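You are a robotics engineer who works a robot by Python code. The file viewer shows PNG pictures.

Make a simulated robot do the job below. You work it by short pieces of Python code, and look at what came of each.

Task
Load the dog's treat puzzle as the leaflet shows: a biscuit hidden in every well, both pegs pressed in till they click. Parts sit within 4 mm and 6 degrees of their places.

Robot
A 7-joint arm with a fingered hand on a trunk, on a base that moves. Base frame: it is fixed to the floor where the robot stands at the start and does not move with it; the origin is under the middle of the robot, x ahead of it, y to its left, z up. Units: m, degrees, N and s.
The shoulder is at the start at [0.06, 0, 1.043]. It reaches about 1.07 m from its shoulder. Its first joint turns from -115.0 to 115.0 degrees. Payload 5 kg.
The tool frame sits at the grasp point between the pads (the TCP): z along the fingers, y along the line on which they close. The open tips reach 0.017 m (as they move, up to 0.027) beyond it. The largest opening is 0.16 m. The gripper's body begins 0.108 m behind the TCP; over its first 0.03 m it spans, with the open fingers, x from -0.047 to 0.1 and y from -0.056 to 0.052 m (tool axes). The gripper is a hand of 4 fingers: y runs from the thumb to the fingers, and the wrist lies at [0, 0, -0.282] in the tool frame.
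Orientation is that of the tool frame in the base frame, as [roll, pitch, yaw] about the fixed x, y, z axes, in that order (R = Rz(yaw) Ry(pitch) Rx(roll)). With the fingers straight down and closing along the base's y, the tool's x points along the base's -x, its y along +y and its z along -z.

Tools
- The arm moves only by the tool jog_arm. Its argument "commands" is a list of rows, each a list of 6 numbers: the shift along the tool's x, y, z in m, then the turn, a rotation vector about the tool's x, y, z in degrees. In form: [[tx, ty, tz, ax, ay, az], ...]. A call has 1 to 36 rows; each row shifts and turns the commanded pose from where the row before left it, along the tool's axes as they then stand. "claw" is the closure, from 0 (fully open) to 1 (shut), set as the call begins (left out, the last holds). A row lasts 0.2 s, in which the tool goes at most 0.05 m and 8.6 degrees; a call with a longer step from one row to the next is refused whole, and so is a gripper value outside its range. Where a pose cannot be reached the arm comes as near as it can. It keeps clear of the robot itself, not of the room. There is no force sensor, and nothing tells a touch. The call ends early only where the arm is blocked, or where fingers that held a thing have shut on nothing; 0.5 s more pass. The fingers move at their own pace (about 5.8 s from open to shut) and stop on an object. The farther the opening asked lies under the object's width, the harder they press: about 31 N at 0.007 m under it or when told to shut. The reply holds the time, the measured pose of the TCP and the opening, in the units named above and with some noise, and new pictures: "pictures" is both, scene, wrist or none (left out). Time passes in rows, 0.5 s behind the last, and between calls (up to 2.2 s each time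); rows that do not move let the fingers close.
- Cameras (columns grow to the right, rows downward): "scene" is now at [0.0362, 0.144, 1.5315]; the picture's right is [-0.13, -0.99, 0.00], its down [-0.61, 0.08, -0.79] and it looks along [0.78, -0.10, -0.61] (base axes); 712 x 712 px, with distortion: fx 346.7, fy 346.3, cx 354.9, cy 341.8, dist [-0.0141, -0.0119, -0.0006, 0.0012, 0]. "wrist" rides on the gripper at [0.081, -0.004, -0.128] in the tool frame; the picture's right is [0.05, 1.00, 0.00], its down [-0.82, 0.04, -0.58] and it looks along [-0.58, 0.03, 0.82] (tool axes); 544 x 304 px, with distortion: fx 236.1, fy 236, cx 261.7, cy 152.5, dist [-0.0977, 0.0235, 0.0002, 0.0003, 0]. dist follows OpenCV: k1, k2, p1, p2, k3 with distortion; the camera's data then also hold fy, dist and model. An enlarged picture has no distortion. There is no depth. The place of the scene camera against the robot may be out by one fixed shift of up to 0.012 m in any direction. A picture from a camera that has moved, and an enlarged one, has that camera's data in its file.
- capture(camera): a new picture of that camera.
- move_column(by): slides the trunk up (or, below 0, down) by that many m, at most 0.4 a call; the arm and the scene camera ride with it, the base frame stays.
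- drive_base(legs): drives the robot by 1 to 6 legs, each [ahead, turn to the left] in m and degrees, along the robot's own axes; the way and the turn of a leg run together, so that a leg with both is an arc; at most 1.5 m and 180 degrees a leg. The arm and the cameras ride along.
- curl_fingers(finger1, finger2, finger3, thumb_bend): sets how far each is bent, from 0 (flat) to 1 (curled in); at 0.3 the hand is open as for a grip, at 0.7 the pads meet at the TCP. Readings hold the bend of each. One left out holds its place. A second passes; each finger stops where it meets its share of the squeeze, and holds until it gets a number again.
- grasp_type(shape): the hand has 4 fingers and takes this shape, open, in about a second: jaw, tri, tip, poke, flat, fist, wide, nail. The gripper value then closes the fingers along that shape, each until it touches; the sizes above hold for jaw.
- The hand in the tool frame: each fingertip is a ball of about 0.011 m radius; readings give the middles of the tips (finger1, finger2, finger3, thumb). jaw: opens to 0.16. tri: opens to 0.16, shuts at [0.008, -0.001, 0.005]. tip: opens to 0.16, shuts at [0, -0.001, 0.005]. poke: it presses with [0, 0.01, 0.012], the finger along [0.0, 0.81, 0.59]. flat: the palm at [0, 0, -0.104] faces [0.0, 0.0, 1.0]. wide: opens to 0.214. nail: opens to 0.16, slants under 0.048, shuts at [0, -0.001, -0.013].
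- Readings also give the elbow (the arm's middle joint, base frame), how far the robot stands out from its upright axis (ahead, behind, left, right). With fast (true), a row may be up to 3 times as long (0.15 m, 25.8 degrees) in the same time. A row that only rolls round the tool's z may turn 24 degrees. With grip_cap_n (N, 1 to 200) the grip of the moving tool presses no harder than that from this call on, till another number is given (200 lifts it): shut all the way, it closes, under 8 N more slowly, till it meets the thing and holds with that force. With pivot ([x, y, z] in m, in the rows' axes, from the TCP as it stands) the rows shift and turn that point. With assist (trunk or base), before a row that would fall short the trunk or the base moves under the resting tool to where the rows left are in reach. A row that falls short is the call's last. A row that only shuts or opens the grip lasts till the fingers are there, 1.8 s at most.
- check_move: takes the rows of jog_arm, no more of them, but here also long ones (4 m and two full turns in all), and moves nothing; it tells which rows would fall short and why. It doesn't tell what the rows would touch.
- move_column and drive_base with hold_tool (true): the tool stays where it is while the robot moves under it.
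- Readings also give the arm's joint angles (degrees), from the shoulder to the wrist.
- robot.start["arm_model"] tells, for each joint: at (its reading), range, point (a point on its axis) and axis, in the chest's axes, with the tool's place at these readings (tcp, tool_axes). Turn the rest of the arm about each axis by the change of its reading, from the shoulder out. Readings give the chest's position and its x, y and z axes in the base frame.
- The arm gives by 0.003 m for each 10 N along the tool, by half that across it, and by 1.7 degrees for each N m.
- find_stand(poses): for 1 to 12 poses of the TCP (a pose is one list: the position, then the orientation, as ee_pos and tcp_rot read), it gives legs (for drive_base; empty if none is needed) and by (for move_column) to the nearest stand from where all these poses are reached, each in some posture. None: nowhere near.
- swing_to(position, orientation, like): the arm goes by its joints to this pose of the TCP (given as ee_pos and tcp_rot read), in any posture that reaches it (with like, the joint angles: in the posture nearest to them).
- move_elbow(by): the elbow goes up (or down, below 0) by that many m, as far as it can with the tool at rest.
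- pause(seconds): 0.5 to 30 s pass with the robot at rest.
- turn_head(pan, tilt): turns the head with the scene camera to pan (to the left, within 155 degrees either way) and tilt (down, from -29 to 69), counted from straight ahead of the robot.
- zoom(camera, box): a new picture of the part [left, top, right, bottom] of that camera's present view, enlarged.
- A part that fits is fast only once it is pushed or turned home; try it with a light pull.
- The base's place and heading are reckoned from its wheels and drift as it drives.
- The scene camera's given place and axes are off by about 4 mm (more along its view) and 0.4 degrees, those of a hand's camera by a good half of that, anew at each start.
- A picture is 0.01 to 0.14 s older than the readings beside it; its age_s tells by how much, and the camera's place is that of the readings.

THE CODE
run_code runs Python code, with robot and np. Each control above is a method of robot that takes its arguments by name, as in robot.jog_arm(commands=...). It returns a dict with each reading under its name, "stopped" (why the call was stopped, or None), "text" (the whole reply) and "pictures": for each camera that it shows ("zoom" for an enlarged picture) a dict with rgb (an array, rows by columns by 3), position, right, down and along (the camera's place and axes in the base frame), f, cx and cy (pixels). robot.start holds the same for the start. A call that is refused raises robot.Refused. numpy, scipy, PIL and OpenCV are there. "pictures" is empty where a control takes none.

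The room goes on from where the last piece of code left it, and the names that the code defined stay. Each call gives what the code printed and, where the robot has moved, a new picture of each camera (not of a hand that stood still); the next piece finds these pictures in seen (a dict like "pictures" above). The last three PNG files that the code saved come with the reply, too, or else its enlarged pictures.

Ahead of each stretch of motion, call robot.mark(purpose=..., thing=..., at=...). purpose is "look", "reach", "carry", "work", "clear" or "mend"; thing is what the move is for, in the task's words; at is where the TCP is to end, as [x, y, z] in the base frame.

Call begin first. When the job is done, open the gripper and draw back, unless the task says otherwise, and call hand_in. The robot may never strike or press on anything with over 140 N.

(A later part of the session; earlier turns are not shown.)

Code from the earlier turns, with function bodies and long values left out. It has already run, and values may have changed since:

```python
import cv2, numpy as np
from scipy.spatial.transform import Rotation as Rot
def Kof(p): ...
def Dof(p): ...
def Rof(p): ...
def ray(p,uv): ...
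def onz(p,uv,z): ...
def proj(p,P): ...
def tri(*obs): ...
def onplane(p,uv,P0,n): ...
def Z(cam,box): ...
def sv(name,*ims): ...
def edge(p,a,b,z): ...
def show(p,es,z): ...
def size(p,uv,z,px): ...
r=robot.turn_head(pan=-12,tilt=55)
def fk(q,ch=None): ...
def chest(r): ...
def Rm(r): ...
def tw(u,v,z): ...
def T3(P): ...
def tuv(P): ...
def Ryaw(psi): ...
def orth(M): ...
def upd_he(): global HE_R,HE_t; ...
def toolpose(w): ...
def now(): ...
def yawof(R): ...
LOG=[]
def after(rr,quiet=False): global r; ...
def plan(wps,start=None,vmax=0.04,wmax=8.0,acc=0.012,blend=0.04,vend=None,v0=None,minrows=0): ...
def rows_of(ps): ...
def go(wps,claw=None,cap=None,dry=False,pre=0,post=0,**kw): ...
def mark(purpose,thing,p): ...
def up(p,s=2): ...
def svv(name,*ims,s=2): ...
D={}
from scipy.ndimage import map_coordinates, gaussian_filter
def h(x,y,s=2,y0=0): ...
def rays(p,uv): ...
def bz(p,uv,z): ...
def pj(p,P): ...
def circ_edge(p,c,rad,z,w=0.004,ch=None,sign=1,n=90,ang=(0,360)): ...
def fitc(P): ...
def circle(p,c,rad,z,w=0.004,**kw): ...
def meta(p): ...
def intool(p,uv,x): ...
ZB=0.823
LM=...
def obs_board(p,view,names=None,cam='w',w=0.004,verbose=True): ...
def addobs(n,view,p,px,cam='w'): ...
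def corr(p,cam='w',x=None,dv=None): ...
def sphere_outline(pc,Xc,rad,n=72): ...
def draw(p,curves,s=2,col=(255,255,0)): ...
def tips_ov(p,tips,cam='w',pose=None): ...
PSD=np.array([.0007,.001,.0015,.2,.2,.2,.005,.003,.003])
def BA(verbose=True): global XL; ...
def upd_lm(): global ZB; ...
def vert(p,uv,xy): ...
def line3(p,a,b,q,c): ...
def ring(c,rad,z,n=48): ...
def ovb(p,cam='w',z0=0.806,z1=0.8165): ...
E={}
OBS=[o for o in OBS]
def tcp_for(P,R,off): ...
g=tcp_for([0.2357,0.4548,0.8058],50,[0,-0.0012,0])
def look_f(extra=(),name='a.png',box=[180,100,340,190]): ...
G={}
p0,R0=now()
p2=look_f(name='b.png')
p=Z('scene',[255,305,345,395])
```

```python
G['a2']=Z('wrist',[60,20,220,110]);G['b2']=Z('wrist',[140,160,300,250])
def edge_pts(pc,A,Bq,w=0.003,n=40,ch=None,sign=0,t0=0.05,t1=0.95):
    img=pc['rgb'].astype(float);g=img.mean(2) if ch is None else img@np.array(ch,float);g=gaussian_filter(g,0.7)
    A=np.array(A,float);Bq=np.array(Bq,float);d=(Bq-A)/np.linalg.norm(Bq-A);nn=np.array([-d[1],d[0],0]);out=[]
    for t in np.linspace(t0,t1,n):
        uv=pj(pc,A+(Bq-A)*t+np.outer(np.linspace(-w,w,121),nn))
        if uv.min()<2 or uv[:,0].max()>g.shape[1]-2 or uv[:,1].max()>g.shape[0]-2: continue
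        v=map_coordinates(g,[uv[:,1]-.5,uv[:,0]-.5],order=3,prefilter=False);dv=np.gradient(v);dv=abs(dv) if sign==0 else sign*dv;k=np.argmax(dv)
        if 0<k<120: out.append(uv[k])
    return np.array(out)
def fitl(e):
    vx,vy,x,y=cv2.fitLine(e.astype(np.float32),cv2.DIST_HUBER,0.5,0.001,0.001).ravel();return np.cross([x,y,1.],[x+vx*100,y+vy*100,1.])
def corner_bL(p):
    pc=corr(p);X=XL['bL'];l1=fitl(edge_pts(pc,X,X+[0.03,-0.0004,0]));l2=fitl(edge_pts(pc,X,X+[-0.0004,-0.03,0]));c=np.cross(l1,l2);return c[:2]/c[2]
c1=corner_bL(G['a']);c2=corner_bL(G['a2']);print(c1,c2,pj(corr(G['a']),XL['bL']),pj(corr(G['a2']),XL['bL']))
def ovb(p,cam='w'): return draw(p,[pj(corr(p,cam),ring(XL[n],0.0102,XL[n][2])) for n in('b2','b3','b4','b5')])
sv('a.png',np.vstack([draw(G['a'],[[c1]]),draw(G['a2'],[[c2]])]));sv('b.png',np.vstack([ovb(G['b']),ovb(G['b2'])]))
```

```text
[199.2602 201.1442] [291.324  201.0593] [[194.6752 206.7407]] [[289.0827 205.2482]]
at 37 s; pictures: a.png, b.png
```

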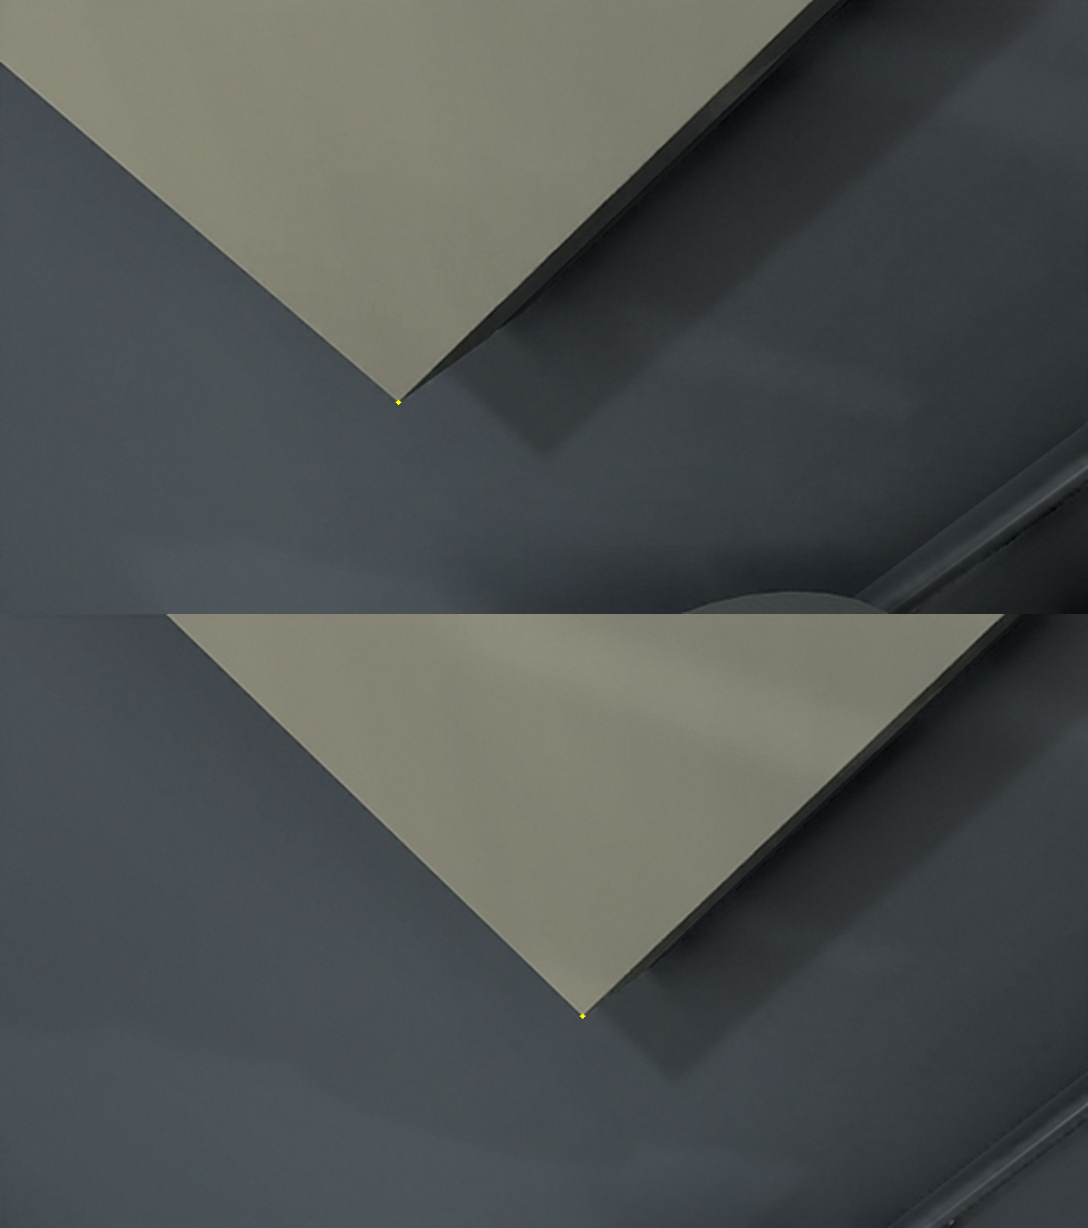

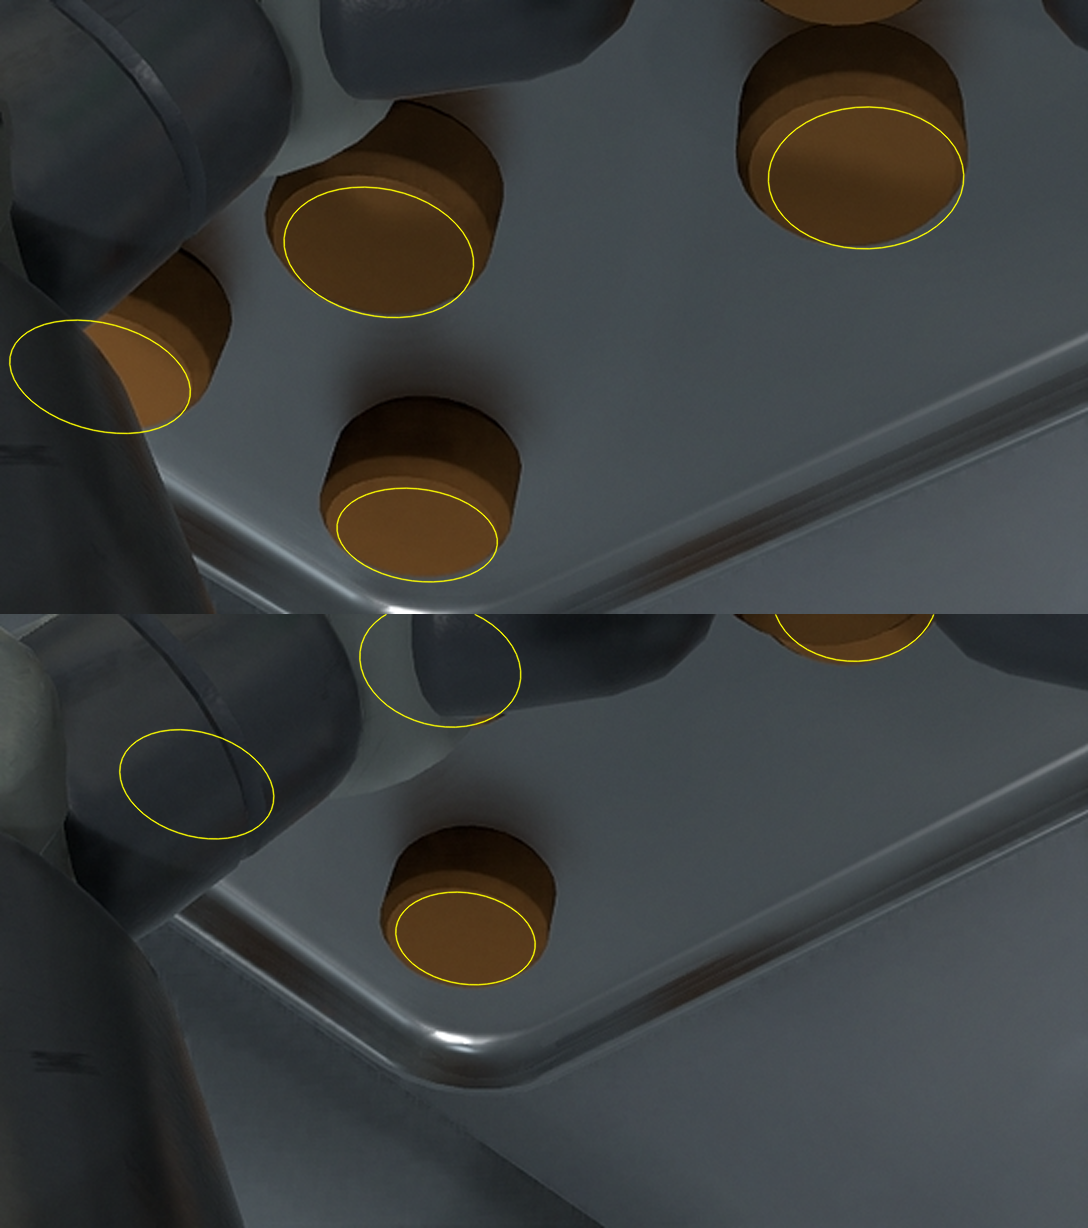

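```python
addobs('bL','G',G['a'],c1);addobs('bL','G2',G['a2'],c2)
addobs('b2','G',G['b'],h(852,174));addobs('b3','G',G['b'],h(378,249));addobs('b4','G',G['b'],h(416,531));addobs('b4','G2',G['b2'],h(466,937,2,614))
mark('carry','biscuit',[0.4745,0.3633,0.827])
go([([0.27,0.455,0.92],25),([0.41,0.41,0.92],0),([0.4745,0.3633,0.875],-0.8)],cap=10)
print(r['fingertips'],r['bend'])
H1=[Z('wrist',b) for b in([150,40,380,170],[30,30,230,142],[300,40,500,152])]
for p in H1: obs_board(corr(p),'H')
OBS=[(o[0],o[1],o[2],o[3].get('orig',o[3]),o[4]) for o in OBS]
svv('a.png',H1[0])
```

```text
t 39.7 p [0.4759 0.3634 0.8757] yaw/tilt [-0.82 -0.46 -0.24] open 0.0164 q [14.0, 51.0, 7.8, 107.6, -23.6, 26.3, -90.9] chest 1.293 stopped None ["joints allow a turn about the tool's z of: [350.0, -110.0]"]
[[0.0304, 0.0952, 0.0038], [0.0004, 0.017, -0.0116], [-0.0303, 0.0939, 0.0043], [0.0, -0.0234, -0.0147]] [0.26, 0.72, 0.27, 0.55]
H w1 [0.4166 0.3635 0.0177] 0.053 True
H w2 [0.477  0.3626 0.0177] 0.089 True
H w3 [0.5375 0.3618 0.0177] 0.057 True
H w3 [0.5375 0.3618 0.0177] 0.053 True
H hR [0.582  0.3612 0.0054] 0.009 True
H hL [0.3721 0.3641 0.0054] 0.003 True
H w1 [0.4166 0.3635 0.0177] 0.052 True
at 40 s; pictures: scene, wrist, a.png
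```

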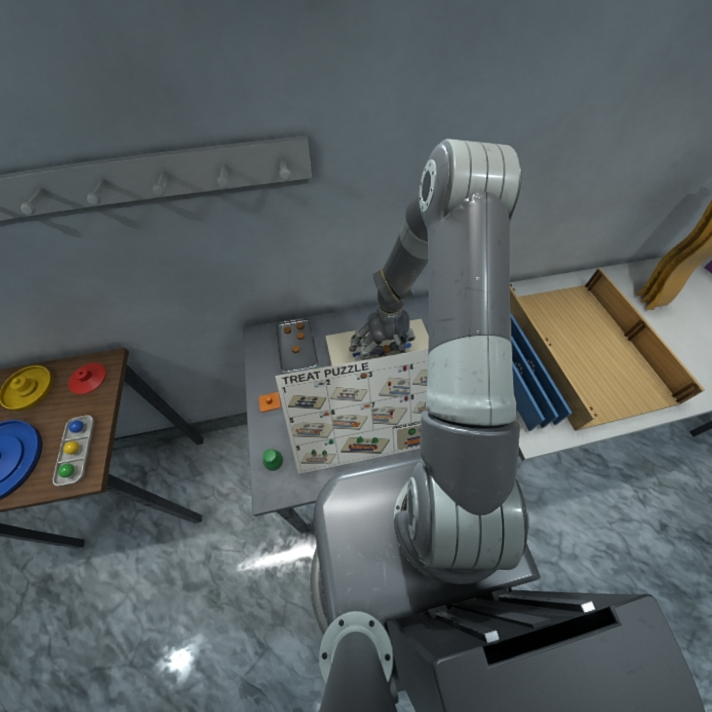

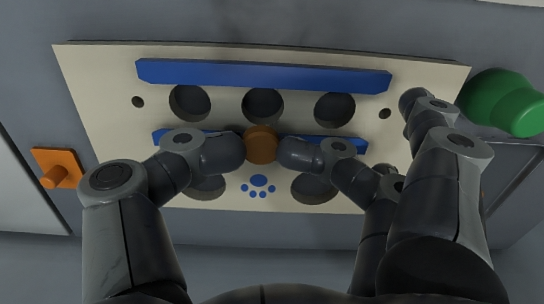

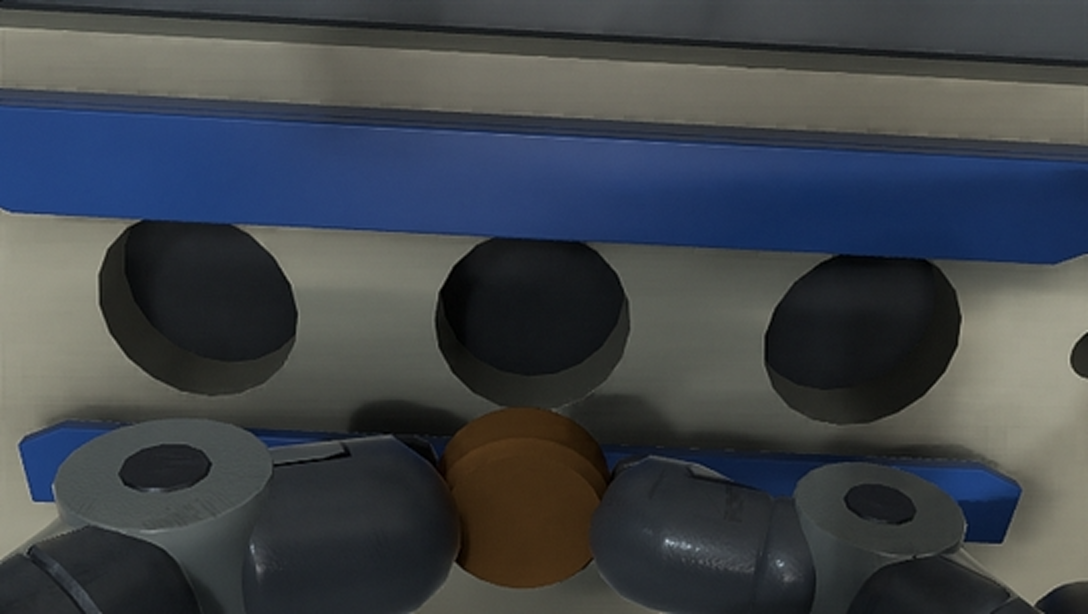

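```python
H1+= [Z('wrist',[10,125,130,200]),Z('wrist',[424,60,544,145]),Z('wrist',[115,45,215,101]),Z('wrist',[125,105,225,161])]
PSD[:3]=[.0015,.0015,.003]
s=BA();upd_lm()
print(s.x[-3*len({o[1] for o in OBS if o[2]=='w'}):].reshape(-1,3))
res=s.fun[:2*len(OBS)].reshape(-1,2)
print([(o[0],o[1],e.round(1).tolist()) for o,e in zip(OBS,res) if abs(e).max()>1.5])
for rr,p,R in LOG: print(T3(rr['ee_pos'])-p, T3(fk(rr['joint angles'],chest(rr))[0])-p)
```

```text
chi2 53.21761257964921 dof 87
w [-0.0004 -0.0009 -0.0042 -0.1887 -0.0509  0.1799 -0.0005  0.0053 -0.0032] 
sd [0.0004 0.0012 0.0018 0.0933 0.0537 0.053  0.0017 0.0012 0.0019]
W1 [0.4168 0.4535 0.8244] [0.0005 0.0004 0.0021]
W2 [0.539  0.4518 0.8244] [0.0005 0.0005 0.0021]
b1 [0.2206 0.4212 0.8175] [0.0005 0.0006 0.0025]
b2 [0.2099 0.473  0.8168] [0.0004 0.0004 0.0021]
b3 [0.2328 0.5213 0.8178] [0.0004 0.0005 0.0021]
b4 [0.1939 0.5557 0.8181] [0.0005 0.0005 0.0021]
b5 [0.2382 0.5628 0.8179] [0.0005 0.0007 0.0022]
bL [0.313  0.4943 0.8244] [0.0004 0.0004 0.0021]
bR [0.6438 0.4903 0.8244] [0.0008 0.0008 0.0021]
hL [0.3702 0.3638 0.8244] [0.0004 0.0004 0.0021]
hR [0.5826 0.3609 0.8244] [0.0005 0.0005 0.0021]
w1 [0.4153 0.3632 0.8244] [0.0004 0.0004 0.0021]
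w2 [0.4765 0.3623 0.8244] [0.0004 0.0004 0.0021]
w3 [0.5376 0.3615 0.8244] [0.0005 0.0005 0.0021]
[[ 0.0001  0.0001  0.0001]
 [ 0.0001 -0.0001 -0.0002]
 [-0.0001  0.     -0.    ]
 [ 0.0001 -0.0001  0.0001]
 [-0.      0.0001 -0.    ]
 [-0.0002 -0.      0.0001]]
[('bL', 'D', [-0.4, -2.3]), ('bL', 'S', [-0.5, 1.7]), ('b1', 'C', [0.7, 1.8]), ('b2', 'C', [0.0, 2.2]), ('b2', 'G', [1.5, -1.7])]
[-0.     -0.0008  0.0003] [ 0.     -0.001  -0.0014]
[-0.0011  0.0005 -0.0001] [-0.0008  0.0002 -0.0004]
[-0.0015 -0.001  -0.0009] [-0.0001 -0.0005  0.0007]
[ 0.0009  0.0015 -0.0009] [ 0.0008  0.0007 -0.0005]
[-0.0013  0.0004 -0.001 ] [ 0.0005  0.0005 -0.0006]
[-0.001  -0.0002 -0.0002] [-0.0007 -0.0006 -0.0002]
at 40 s; pictures: 107_zoom.png, 108_zoom.png, 109_zoom.png
```

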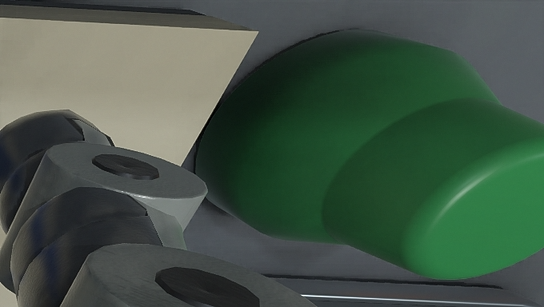

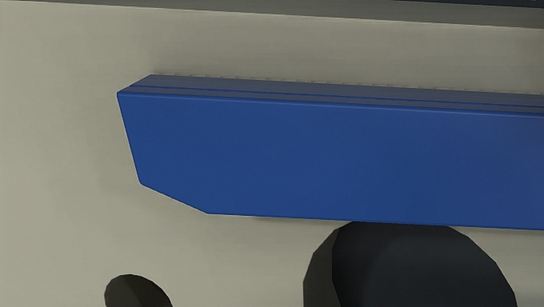

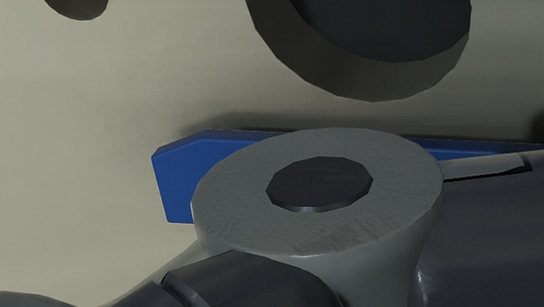

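```python
def Rt(psi,ax=0,ay=0): return Ryaw(psi)@Rot.from_euler('xy',[ax,ay],degrees=True).as_matrix()
def intool(p,uv,x):
    tp,R=toolpose(p);o,d=rays(corr(p),uv);o=R.T@(o-tp);d=d@R;return o+d*((x-o[0])/d[:,0])[:,None]
print(intool(H1[0],[h(526,527),h(442,480),h(609,480)],0.0))
R=Rt(-0.8,-12);g=tcp_for([LM['w2'][0],LM['w2'][1],ZB+0.0065+0.005],R,[0,-0.002,-0.005])
mark('carry','biscuit',g)
go([(g+[0,0,0.012],R),(g,R)],vend=(0.006,0.008))
print(r['fingertips'])
p=look_f([ring(LM['w2'],0.0178,ZB)],box=[150,80,450,250])
```

```text
[[ 0.     -0.0012 -0.0121]
 [ 0.     -0.0134 -0.0012]
 [ 0.      0.0109  0.0006]]
t 41.2 p [0.4725 0.3629 0.831 ] yaw/tilt [-0.78 12.04  0.4 ] open 0.0164 q [30.2, 60.3, 19.7, 102.8, -21.2, 26.8, -103.9] chest 1.2931 stopped None ["joints allow a turn about the tool's z of: [360.0, -90.0]"]
[[0.0304, 0.0952, 0.0038], [0.0004, 0.017, -0.0116], [-0.0303, 0.0939, 0.0043], [0.0, -0.0234, -0.0147]]
at 41 s; pictures: scene, wrist, a.png
```

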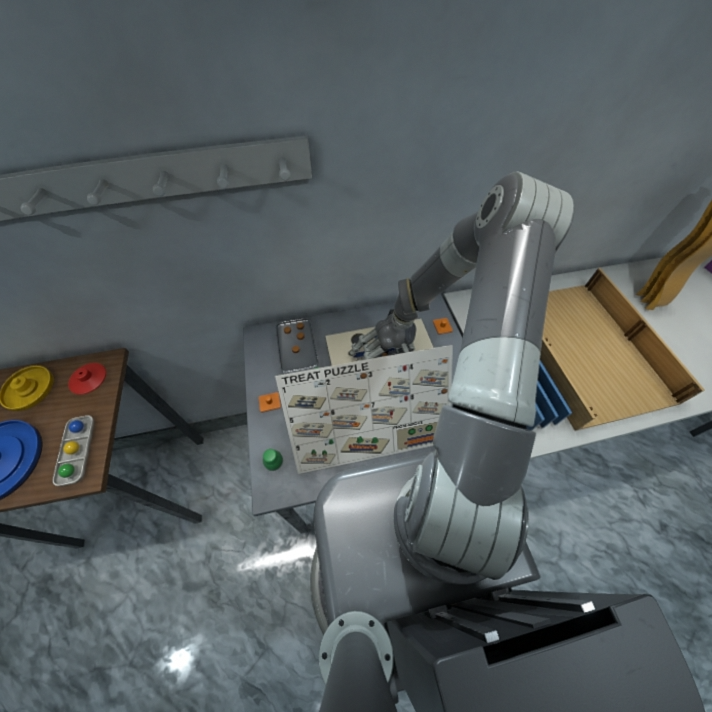

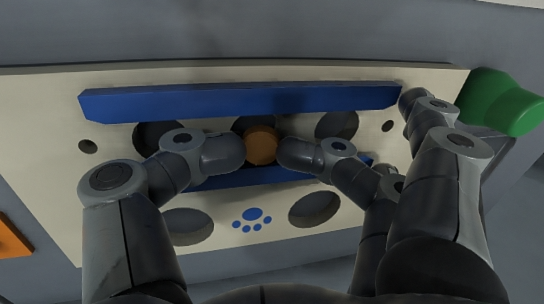

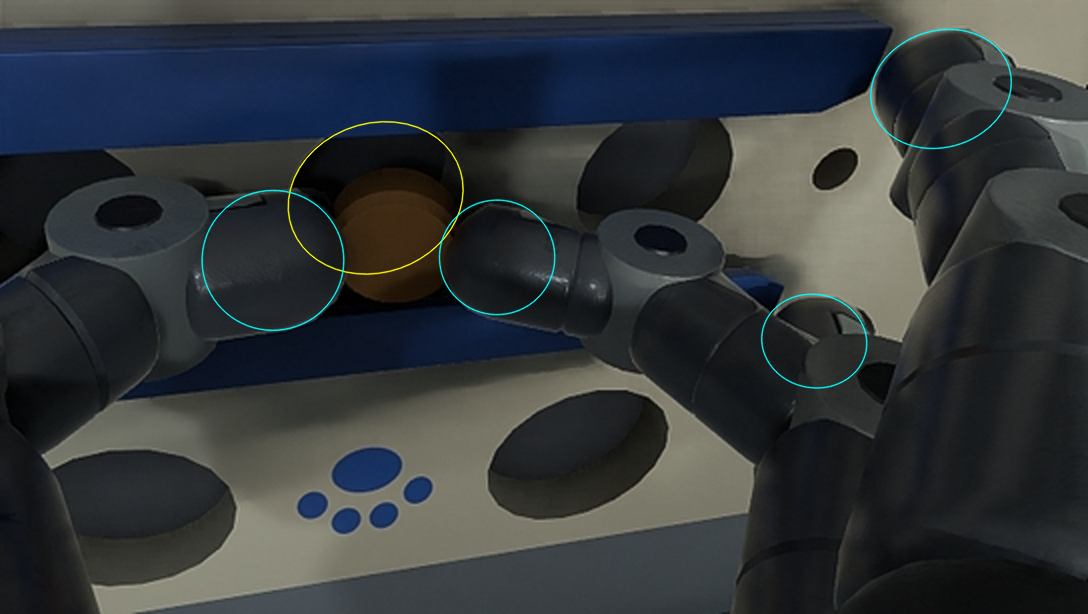

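```python
def survey(view,names=None,verbose=True,pad=2.2):
    w=robot.capture(camera='wrist')['pictures']['wrist'];wc=corr(w)
    for n,(u,v,rad) in LM.items():
        if names and n not in names: continue
        Q=(tw(u,v,ZB)-wc['position'])@Rof(wc)
        if Q[2]<0.02 or abs(Q[0]/Q[2])>1.3 or abs(Q[1]/Q[2])>0.75: continue
        uv=pj(wc,ring((u,v),rad+0.004,ZB));lo=uv.min(0);hi=uv.max(0)
        if lo.min()<0 or hi[0]>544 or hi[1]>304: continue
        p=ZW((lo+hi)/2,max(45,(hi-lo)[1]*1.1,(hi-lo)[0]*0.6));pc=corr(p)
        try: x,res,px=circle(pc,(u,v),rad,ZB,0.003)
        except Exception as e: continue
        ok=res<0.00012 and abs(x[2]/rad-1)<0.03 and np.hypot(x[0]-u,x[1]-v)<0.003
        if verbose: print(view,n,((x-[u,v,rad])*1e3).round(2),round(res*1e3,3),ok)
        if ok: OBS.append((n,view,'w',meta(p),px))
def ZW(c,hw=45):
    hh=hw*304/544;x=min(max(c[0],hw),544-hw);y=min(max(c[1],hh),304-hh);return Z('wrist',[x-hw,y-hh,x+hw,y+hh])
survey('I',['hL','hR','W1','W2'])
s=BA(False);upd_lm();print(ZB,LM['w2'])
mark('clear','biscuit',g)
after(robot.jog_arm(commands=[[0]*6],claw=0.785,grip_cap_n=200));print(r['fingertips'],r['bend'])
p=look_f([ring(LM['w2'],0.0178,ZB)],box=[180,90,340,180])
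```

```text
I hL [ 0.6  -0.47  0.07] 0.003 True
I hR [-0.94 -0.66  0.07] 0.004 True
I W1 [ 0.36 -1.    0.12] 0.06 True
I W2 [-0.5  -1.24  0.07] 0.118 True
chi2 65.46881084429896 dof 95
w [ 0.     -0.0003 -0.0046 -0.2535 -0.0537  0.194   0.0004  0.0052 -0.0008] 
sd [0.0004 0.0007 0.001  0.0719 0.0452 0.0475 0.0014 0.001  0.0016]
0.8244959778164679 (np.float64(0.4759354274193176), np.float64(0.3624359947423146), 0.0178)
t 42.9 p [0.4723 0.3627 0.8312] yaw/tilt [-0.8  12.02  0.4 ] open 0.0339 q [30.2, 60.3, 19.7, 102.9, -21.2, 26.8, -103.8] chest 1.293 stopped None ["joints allow a turn about the tool's z of: [360.0, -90.0]"]
[[0.0309, 0.1242, -0.0148], [0.0003, 0.0282, -0.0113], [-0.0299, 0.1231, -0.0135], [0.0007, -0.0302, -0.0137]] [0.02, 0.66, 0.02, 0.51]
at 43 s; pictures: scene, wrist, a.png
```

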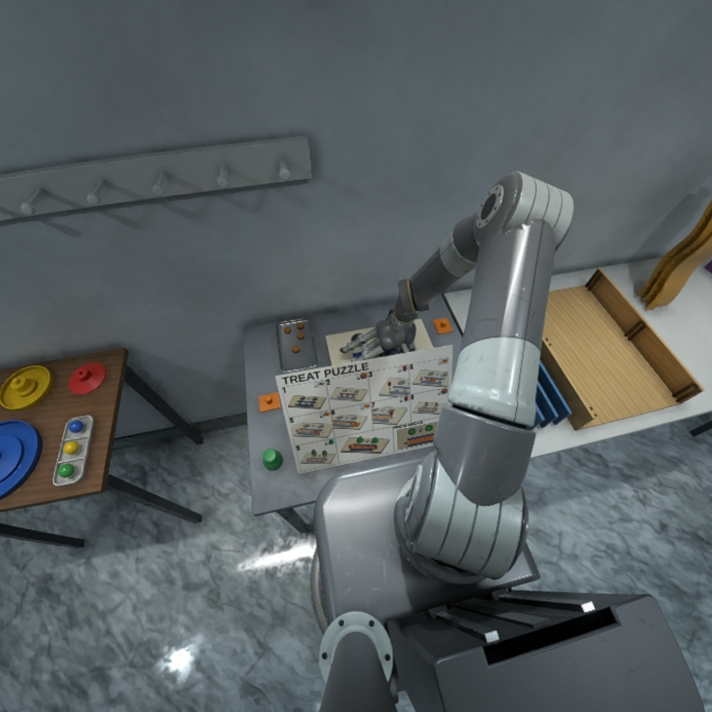

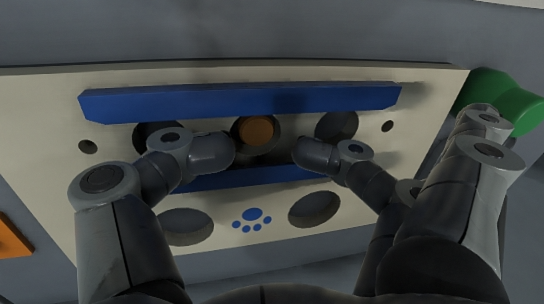

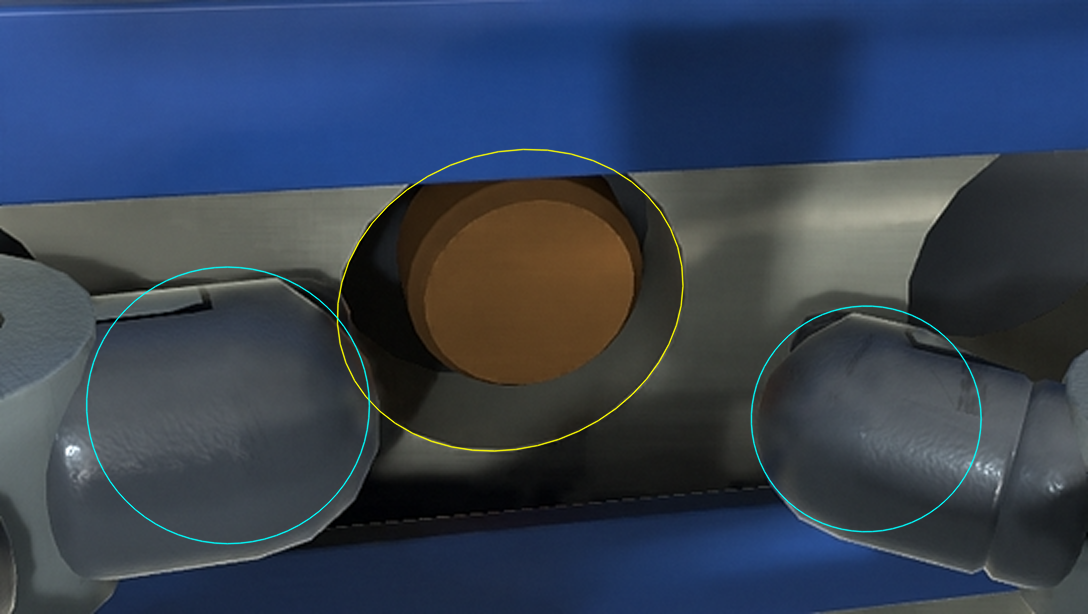

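```python
print({n:XL[n] for n in('b2','b3','b4','b5')})
b=XL['b2'];g=tcp_for([b[0],b[1],0.8045],0,[0,-0.0012,0])
mark('reach','biscuit',g)
p0,R0=now()
go([(p0+[0,0,0.04],R0),([0.41,0.44,0.90],0),(g+[0.01,0,0.075],0),(g+[0,0,0.022],0)])
def bisc(p,c,z=0.8177):
    pc=corr(p);hsv=cv2.cvtColor(p['rgb'],cv2.COLOR_RGB2HSV);m=((hsv[...,0]<25)&(hsv[...,1]>90)).astype(np.uint8)
    n,lab,st,cen=cv2.connectedComponentsWithStats(m);out=[bz(pc,cen[i]+.5,z-0.006)[0] for i in range(1,n) if st[i,4]>1500]
    return sorted(out,key=lambda x:np.hypot(x[0]-c[0],x[1]-c[1]))
p=look_f([ring(b,0.012,z) for z in(0.807,0.816)],box=[180,85,340,175]);print(bisc(p,b))
```

```text
{'b2': array([0.2095, 0.4728, 0.8173]), 'b3': array([0.2324, 0.5211, 0.8182]), 'b4': array([0.1936, 0.5555, 0.8185]), 'b5': array([0.2378, 0.5626, 0.8183])}
t 46.3 p [0.2068 0.4732 0.8278] yaw/tilt [-0.25  0.25 -0.2 ] open 0.0339 q [-12.5, 68.2, 9.3, 76.0, -24.8, 42.9, -75.7] chest 1.2931 stopped None ["joints allow a turn about the tool's z of: [310.0, -110.0]"]
[array([0.2091, 0.4729, 0.8117]), array([0.2303, 0.5142, 0.8117])]
at 46 s; pictures: scene, wrist, a.png
```

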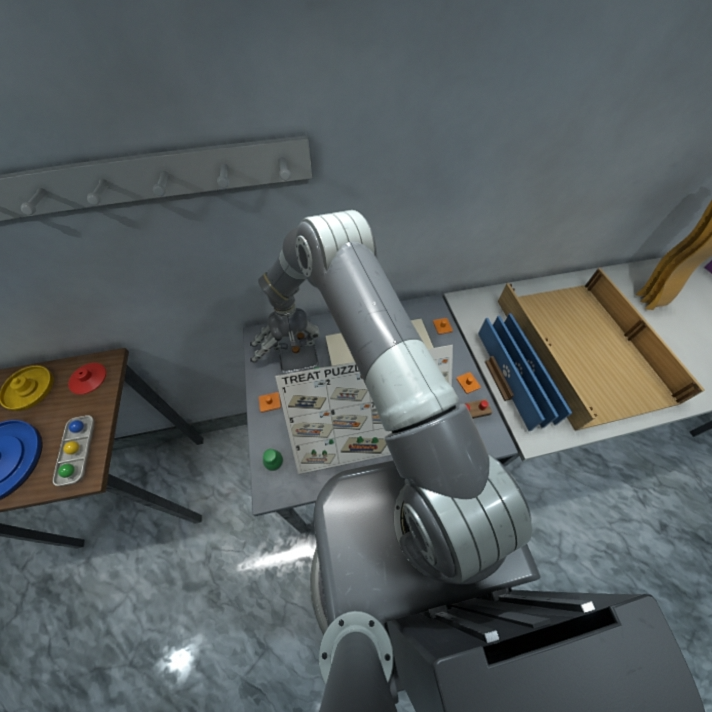

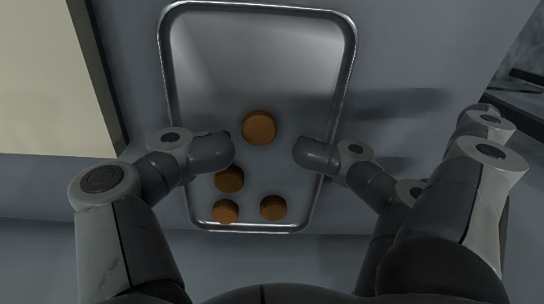

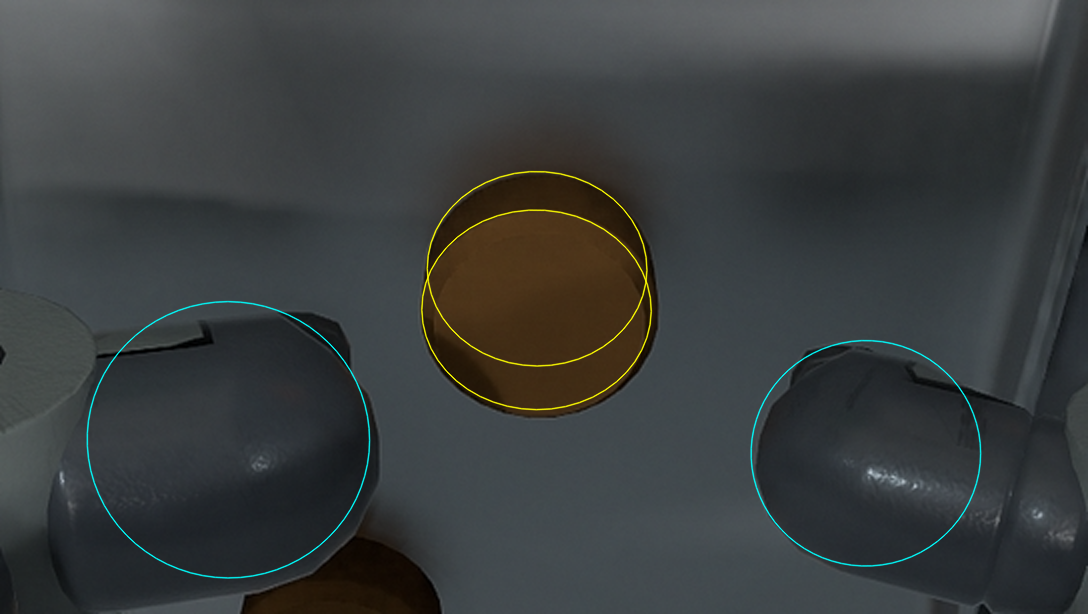

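```python
g=np.array([0.2089,0.473,0.8045]);mark('reach','biscuit',g)
J=Z('wrist',[190,165,350,255])
go([(g,0)],vend=(0.005,0.008));print(r['fingertips'])
after(robot.jog_arm(commands=[[0]*6],claw=0.903));print(r['fingertips'],r['bend'])
p1=look_f()
if r['opening']>0.0158:
    mark('carry','biscuit',[LM['w1'][0],LM['w1'][1],0.828])
    p0,R0=now();go([(p0+[0,0,0.024],0)],vmax=0.008);print(r['fingertips'],r['bend']);p2=look_f(name='b.png')
```

```text
t 47.5 p [0.2095 0.4741 0.8048] yaw/tilt [0.28 0.19 0.19] open 0.0339 q [-12.6, 70.8, 9.0, 74.7, -25.0, 41.1, -75.3] chest 1.2931 stopped None ["joints allow a turn about the tool's z of: [310.0, -110.0]"]
[[0.03, 0.125, -0.0152], [0.0003, 0.0282, -0.0113], [-0.0298, 0.1221, -0.0116], [0.0007, -0.0302, -0.0137]]
t 49.0 p [0.2094 0.4739 0.8048] yaw/tilt [0.28 0.18 0.18] open 0.0166 q [-12.6, 70.8, 9.0, 74.7, -25.0, 41.0, -75.2] chest 1.2931 stopped None ["joints allow a turn about the tool's z of: [310.0, -110.0]"]
[[0.03, 0.1136, -0.0056], [-0.0006, 0.0168, -0.0122], [-0.0309, 0.113, -0.0057], [-0.0002, -0.0223, -0.0147]] [0.11, 0.72, 0.12, 0.55]
t 50.3 p [0.2085 0.4731 0.8294] yaw/tilt [-0.21 -0.26 -0.43] open 0.0168 q [-12.8, 68.2, 9.0, 75.8, -25.3, 43.7, -75.6] chest 1.2931 stopped None ["joints allow a turn about the tool's z of: [310.0, -110.0]"]
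[[0.0299, 0.1009, 0.0011], [-0.0006, 0.0168, -0.0122], [-0.0298, 0.1016, 0.002], [0.0001, -0.0236, -0.0145]] [0.22, 0.72, 0.22, 0.55]
at 50 s; pictures: scene, wrist, a.png, b.png
```

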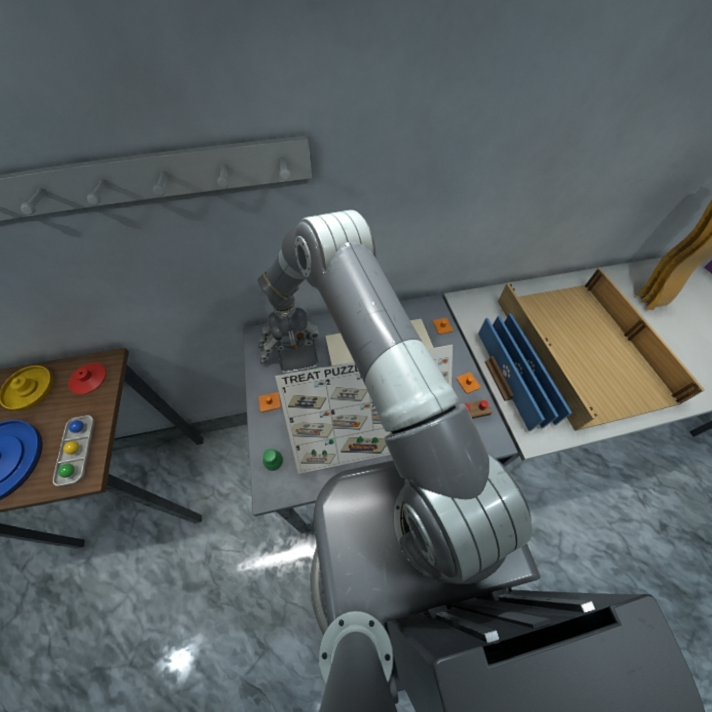

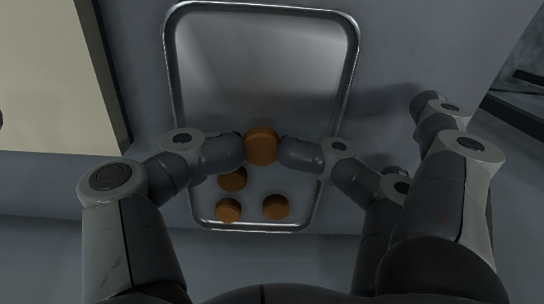

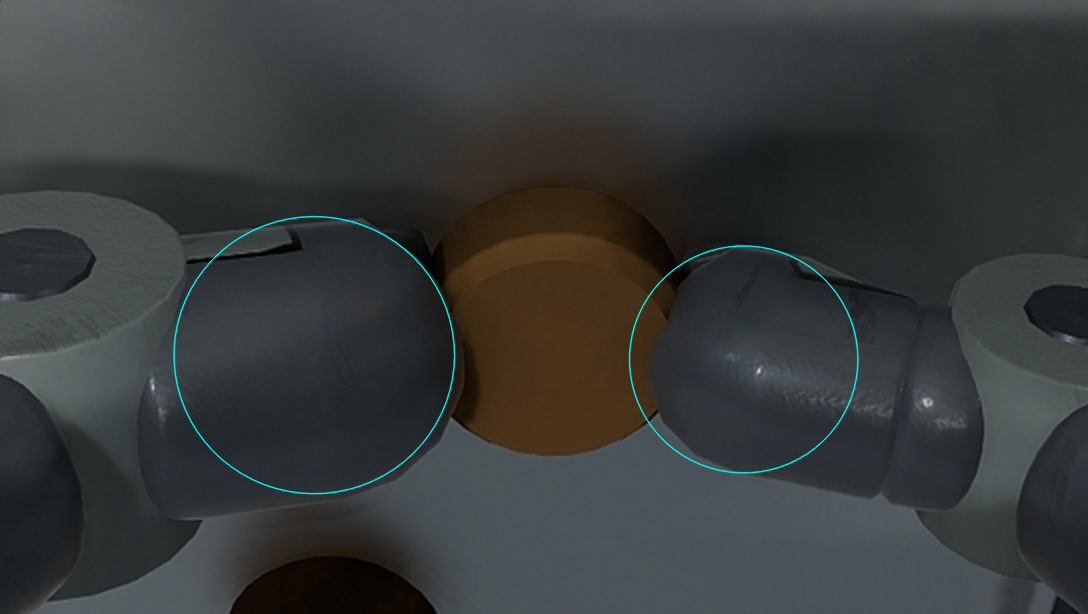

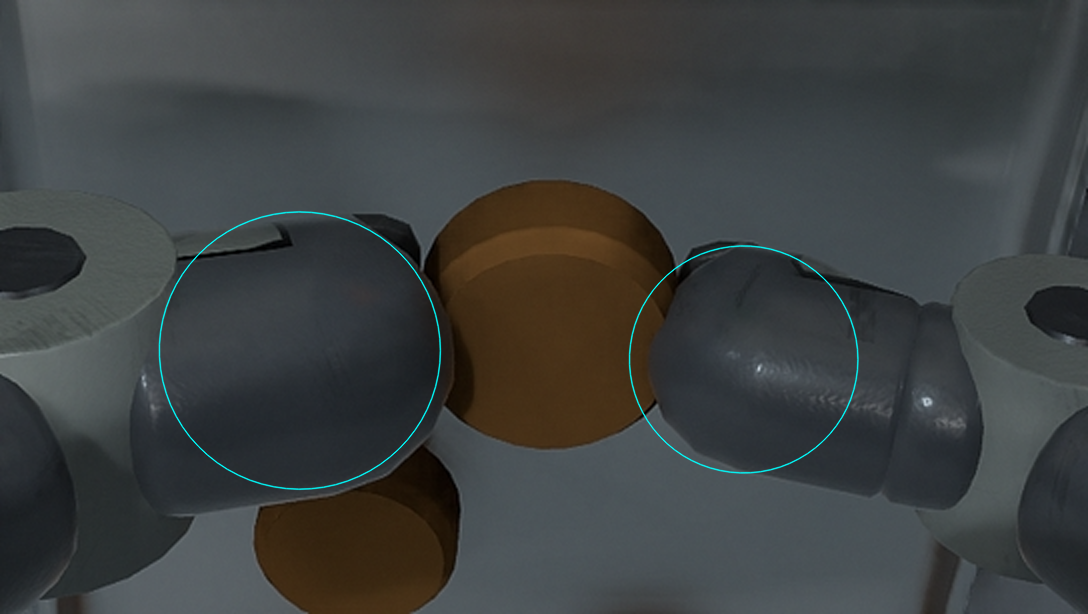

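```python
R=Rt(4.5,-12);g=tcp_for([LM['w1'][0],LM['w1'][1],ZB+0.006+0.005],R,[-0.0005,-0.0012,-0.005]);print(g)
mark('carry','biscuit',g)
go([([0.235,0.472,0.895],0),([0.40,0.44,0.89],R),(g+[0,0,0.04],R),(g,R)],vend=(0.006,0.008))
print(r['fingertips'])
p=look_f([ring(LM['w1'],0.0178,ZB)],box=[150,60,500,255])
```

```text
[0.4126 0.3626 0.8309]
t 53.5 p [0.4146 0.3632 0.83  ] yaw/tilt [ 4.76 11.89 -1.01] open 0.0165 q [23.2, 60.0, 19.0, 103.8, -20.1, 25.6, -103.0] chest 1.2926 stopped None ["joints allow a turn about the tool's z of: [350.0, -100.0]"]
[[0.0296, 0.1057, -0.0011], [0.0002, 0.018, -0.0116], [-0.0293, 0.1064, -0.0003], [0.0001, -0.0236, -0.0145]]
at 54 s; pictures: scene, wrist, a.png
```

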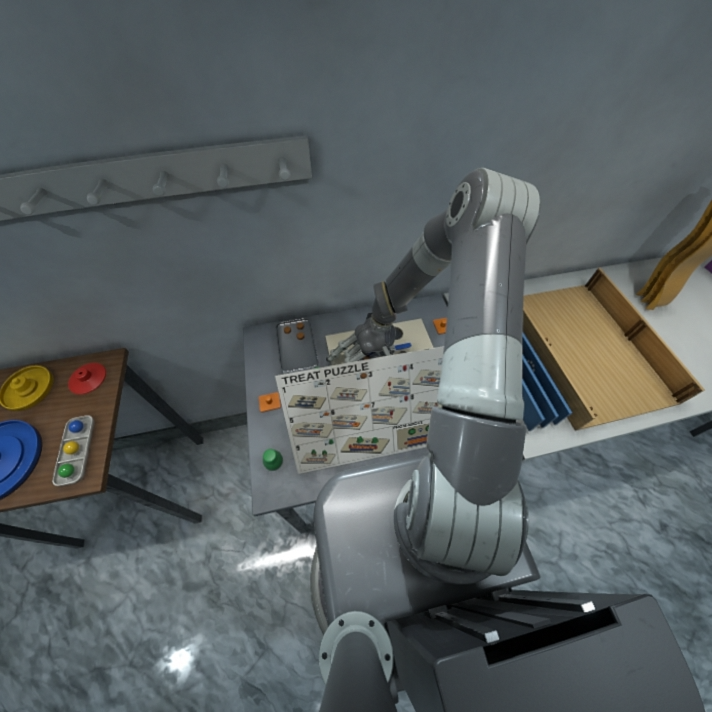

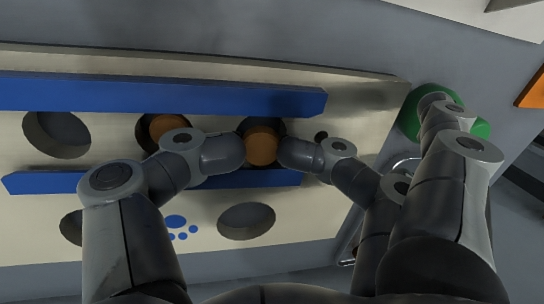

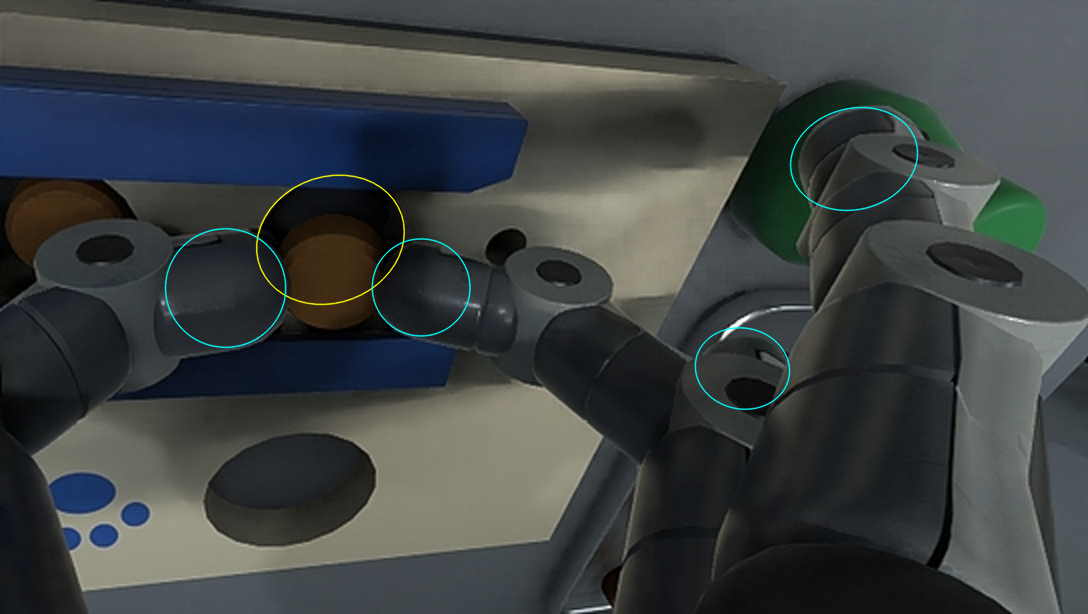

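```python
survey('K',['w3','W1'])
mark('clear','biscuit',g)
after(robot.jog_arm(commands=[[0]*6],claw=0.795));print(r['fingertips'],r['bend'])
p=look_f([ring(LM['w1'],0.0178,ZB)],box=[130,80,340,198])
def rim(z,u0=0.152,u1=0.271,v0=0.392,v1=0.590): return np.array([[u0,v0,z],[u1,v0,z],[u1,v1,z],[u0,v1,z],[u0,v0,z]])
def dens(P,n=30): return np.vstack([np.linspace(a,b,n) for a,b in zip(P[:-1],P[1:])])
sv('b.png',np.vstack([draw(q,[pj(corr(q),dens(rim(0.811)))]) for q in (D['f'],E['t'])]))
sv('c.png',np.vstack([draw(q,[pj(corr(q),dens(rim(0.811)))]) for q in (G['b2'],E['f'])]))
```

```text
K w3 [0.26 0.2  0.17] 0.051 True
K W1 [-0.23  0.79  0.36] 0.062 True
t 55.0 p [0.4143 0.3632 0.8302] yaw/tilt [ 4.76 11.88 -0.98] open 0.0327 q [23.2, 60.0, 19.0, 103.8, -20.1, 25.6, -102.9] chest 1.2926 stopped None ["joints allow a turn about the tool's z of: [350.0, -100.0]"]
[[0.0296, 0.1215, -0.0112], [0.0003, 0.0267, -0.0107], [-0.0292, 0.1229, -0.0137], [0.0, -0.0294, -0.0128]] [0.03, 0.66, 0.03, 0.52]
at 55 s; pictures: scene, wrist, a.png, b.png, c.png
```

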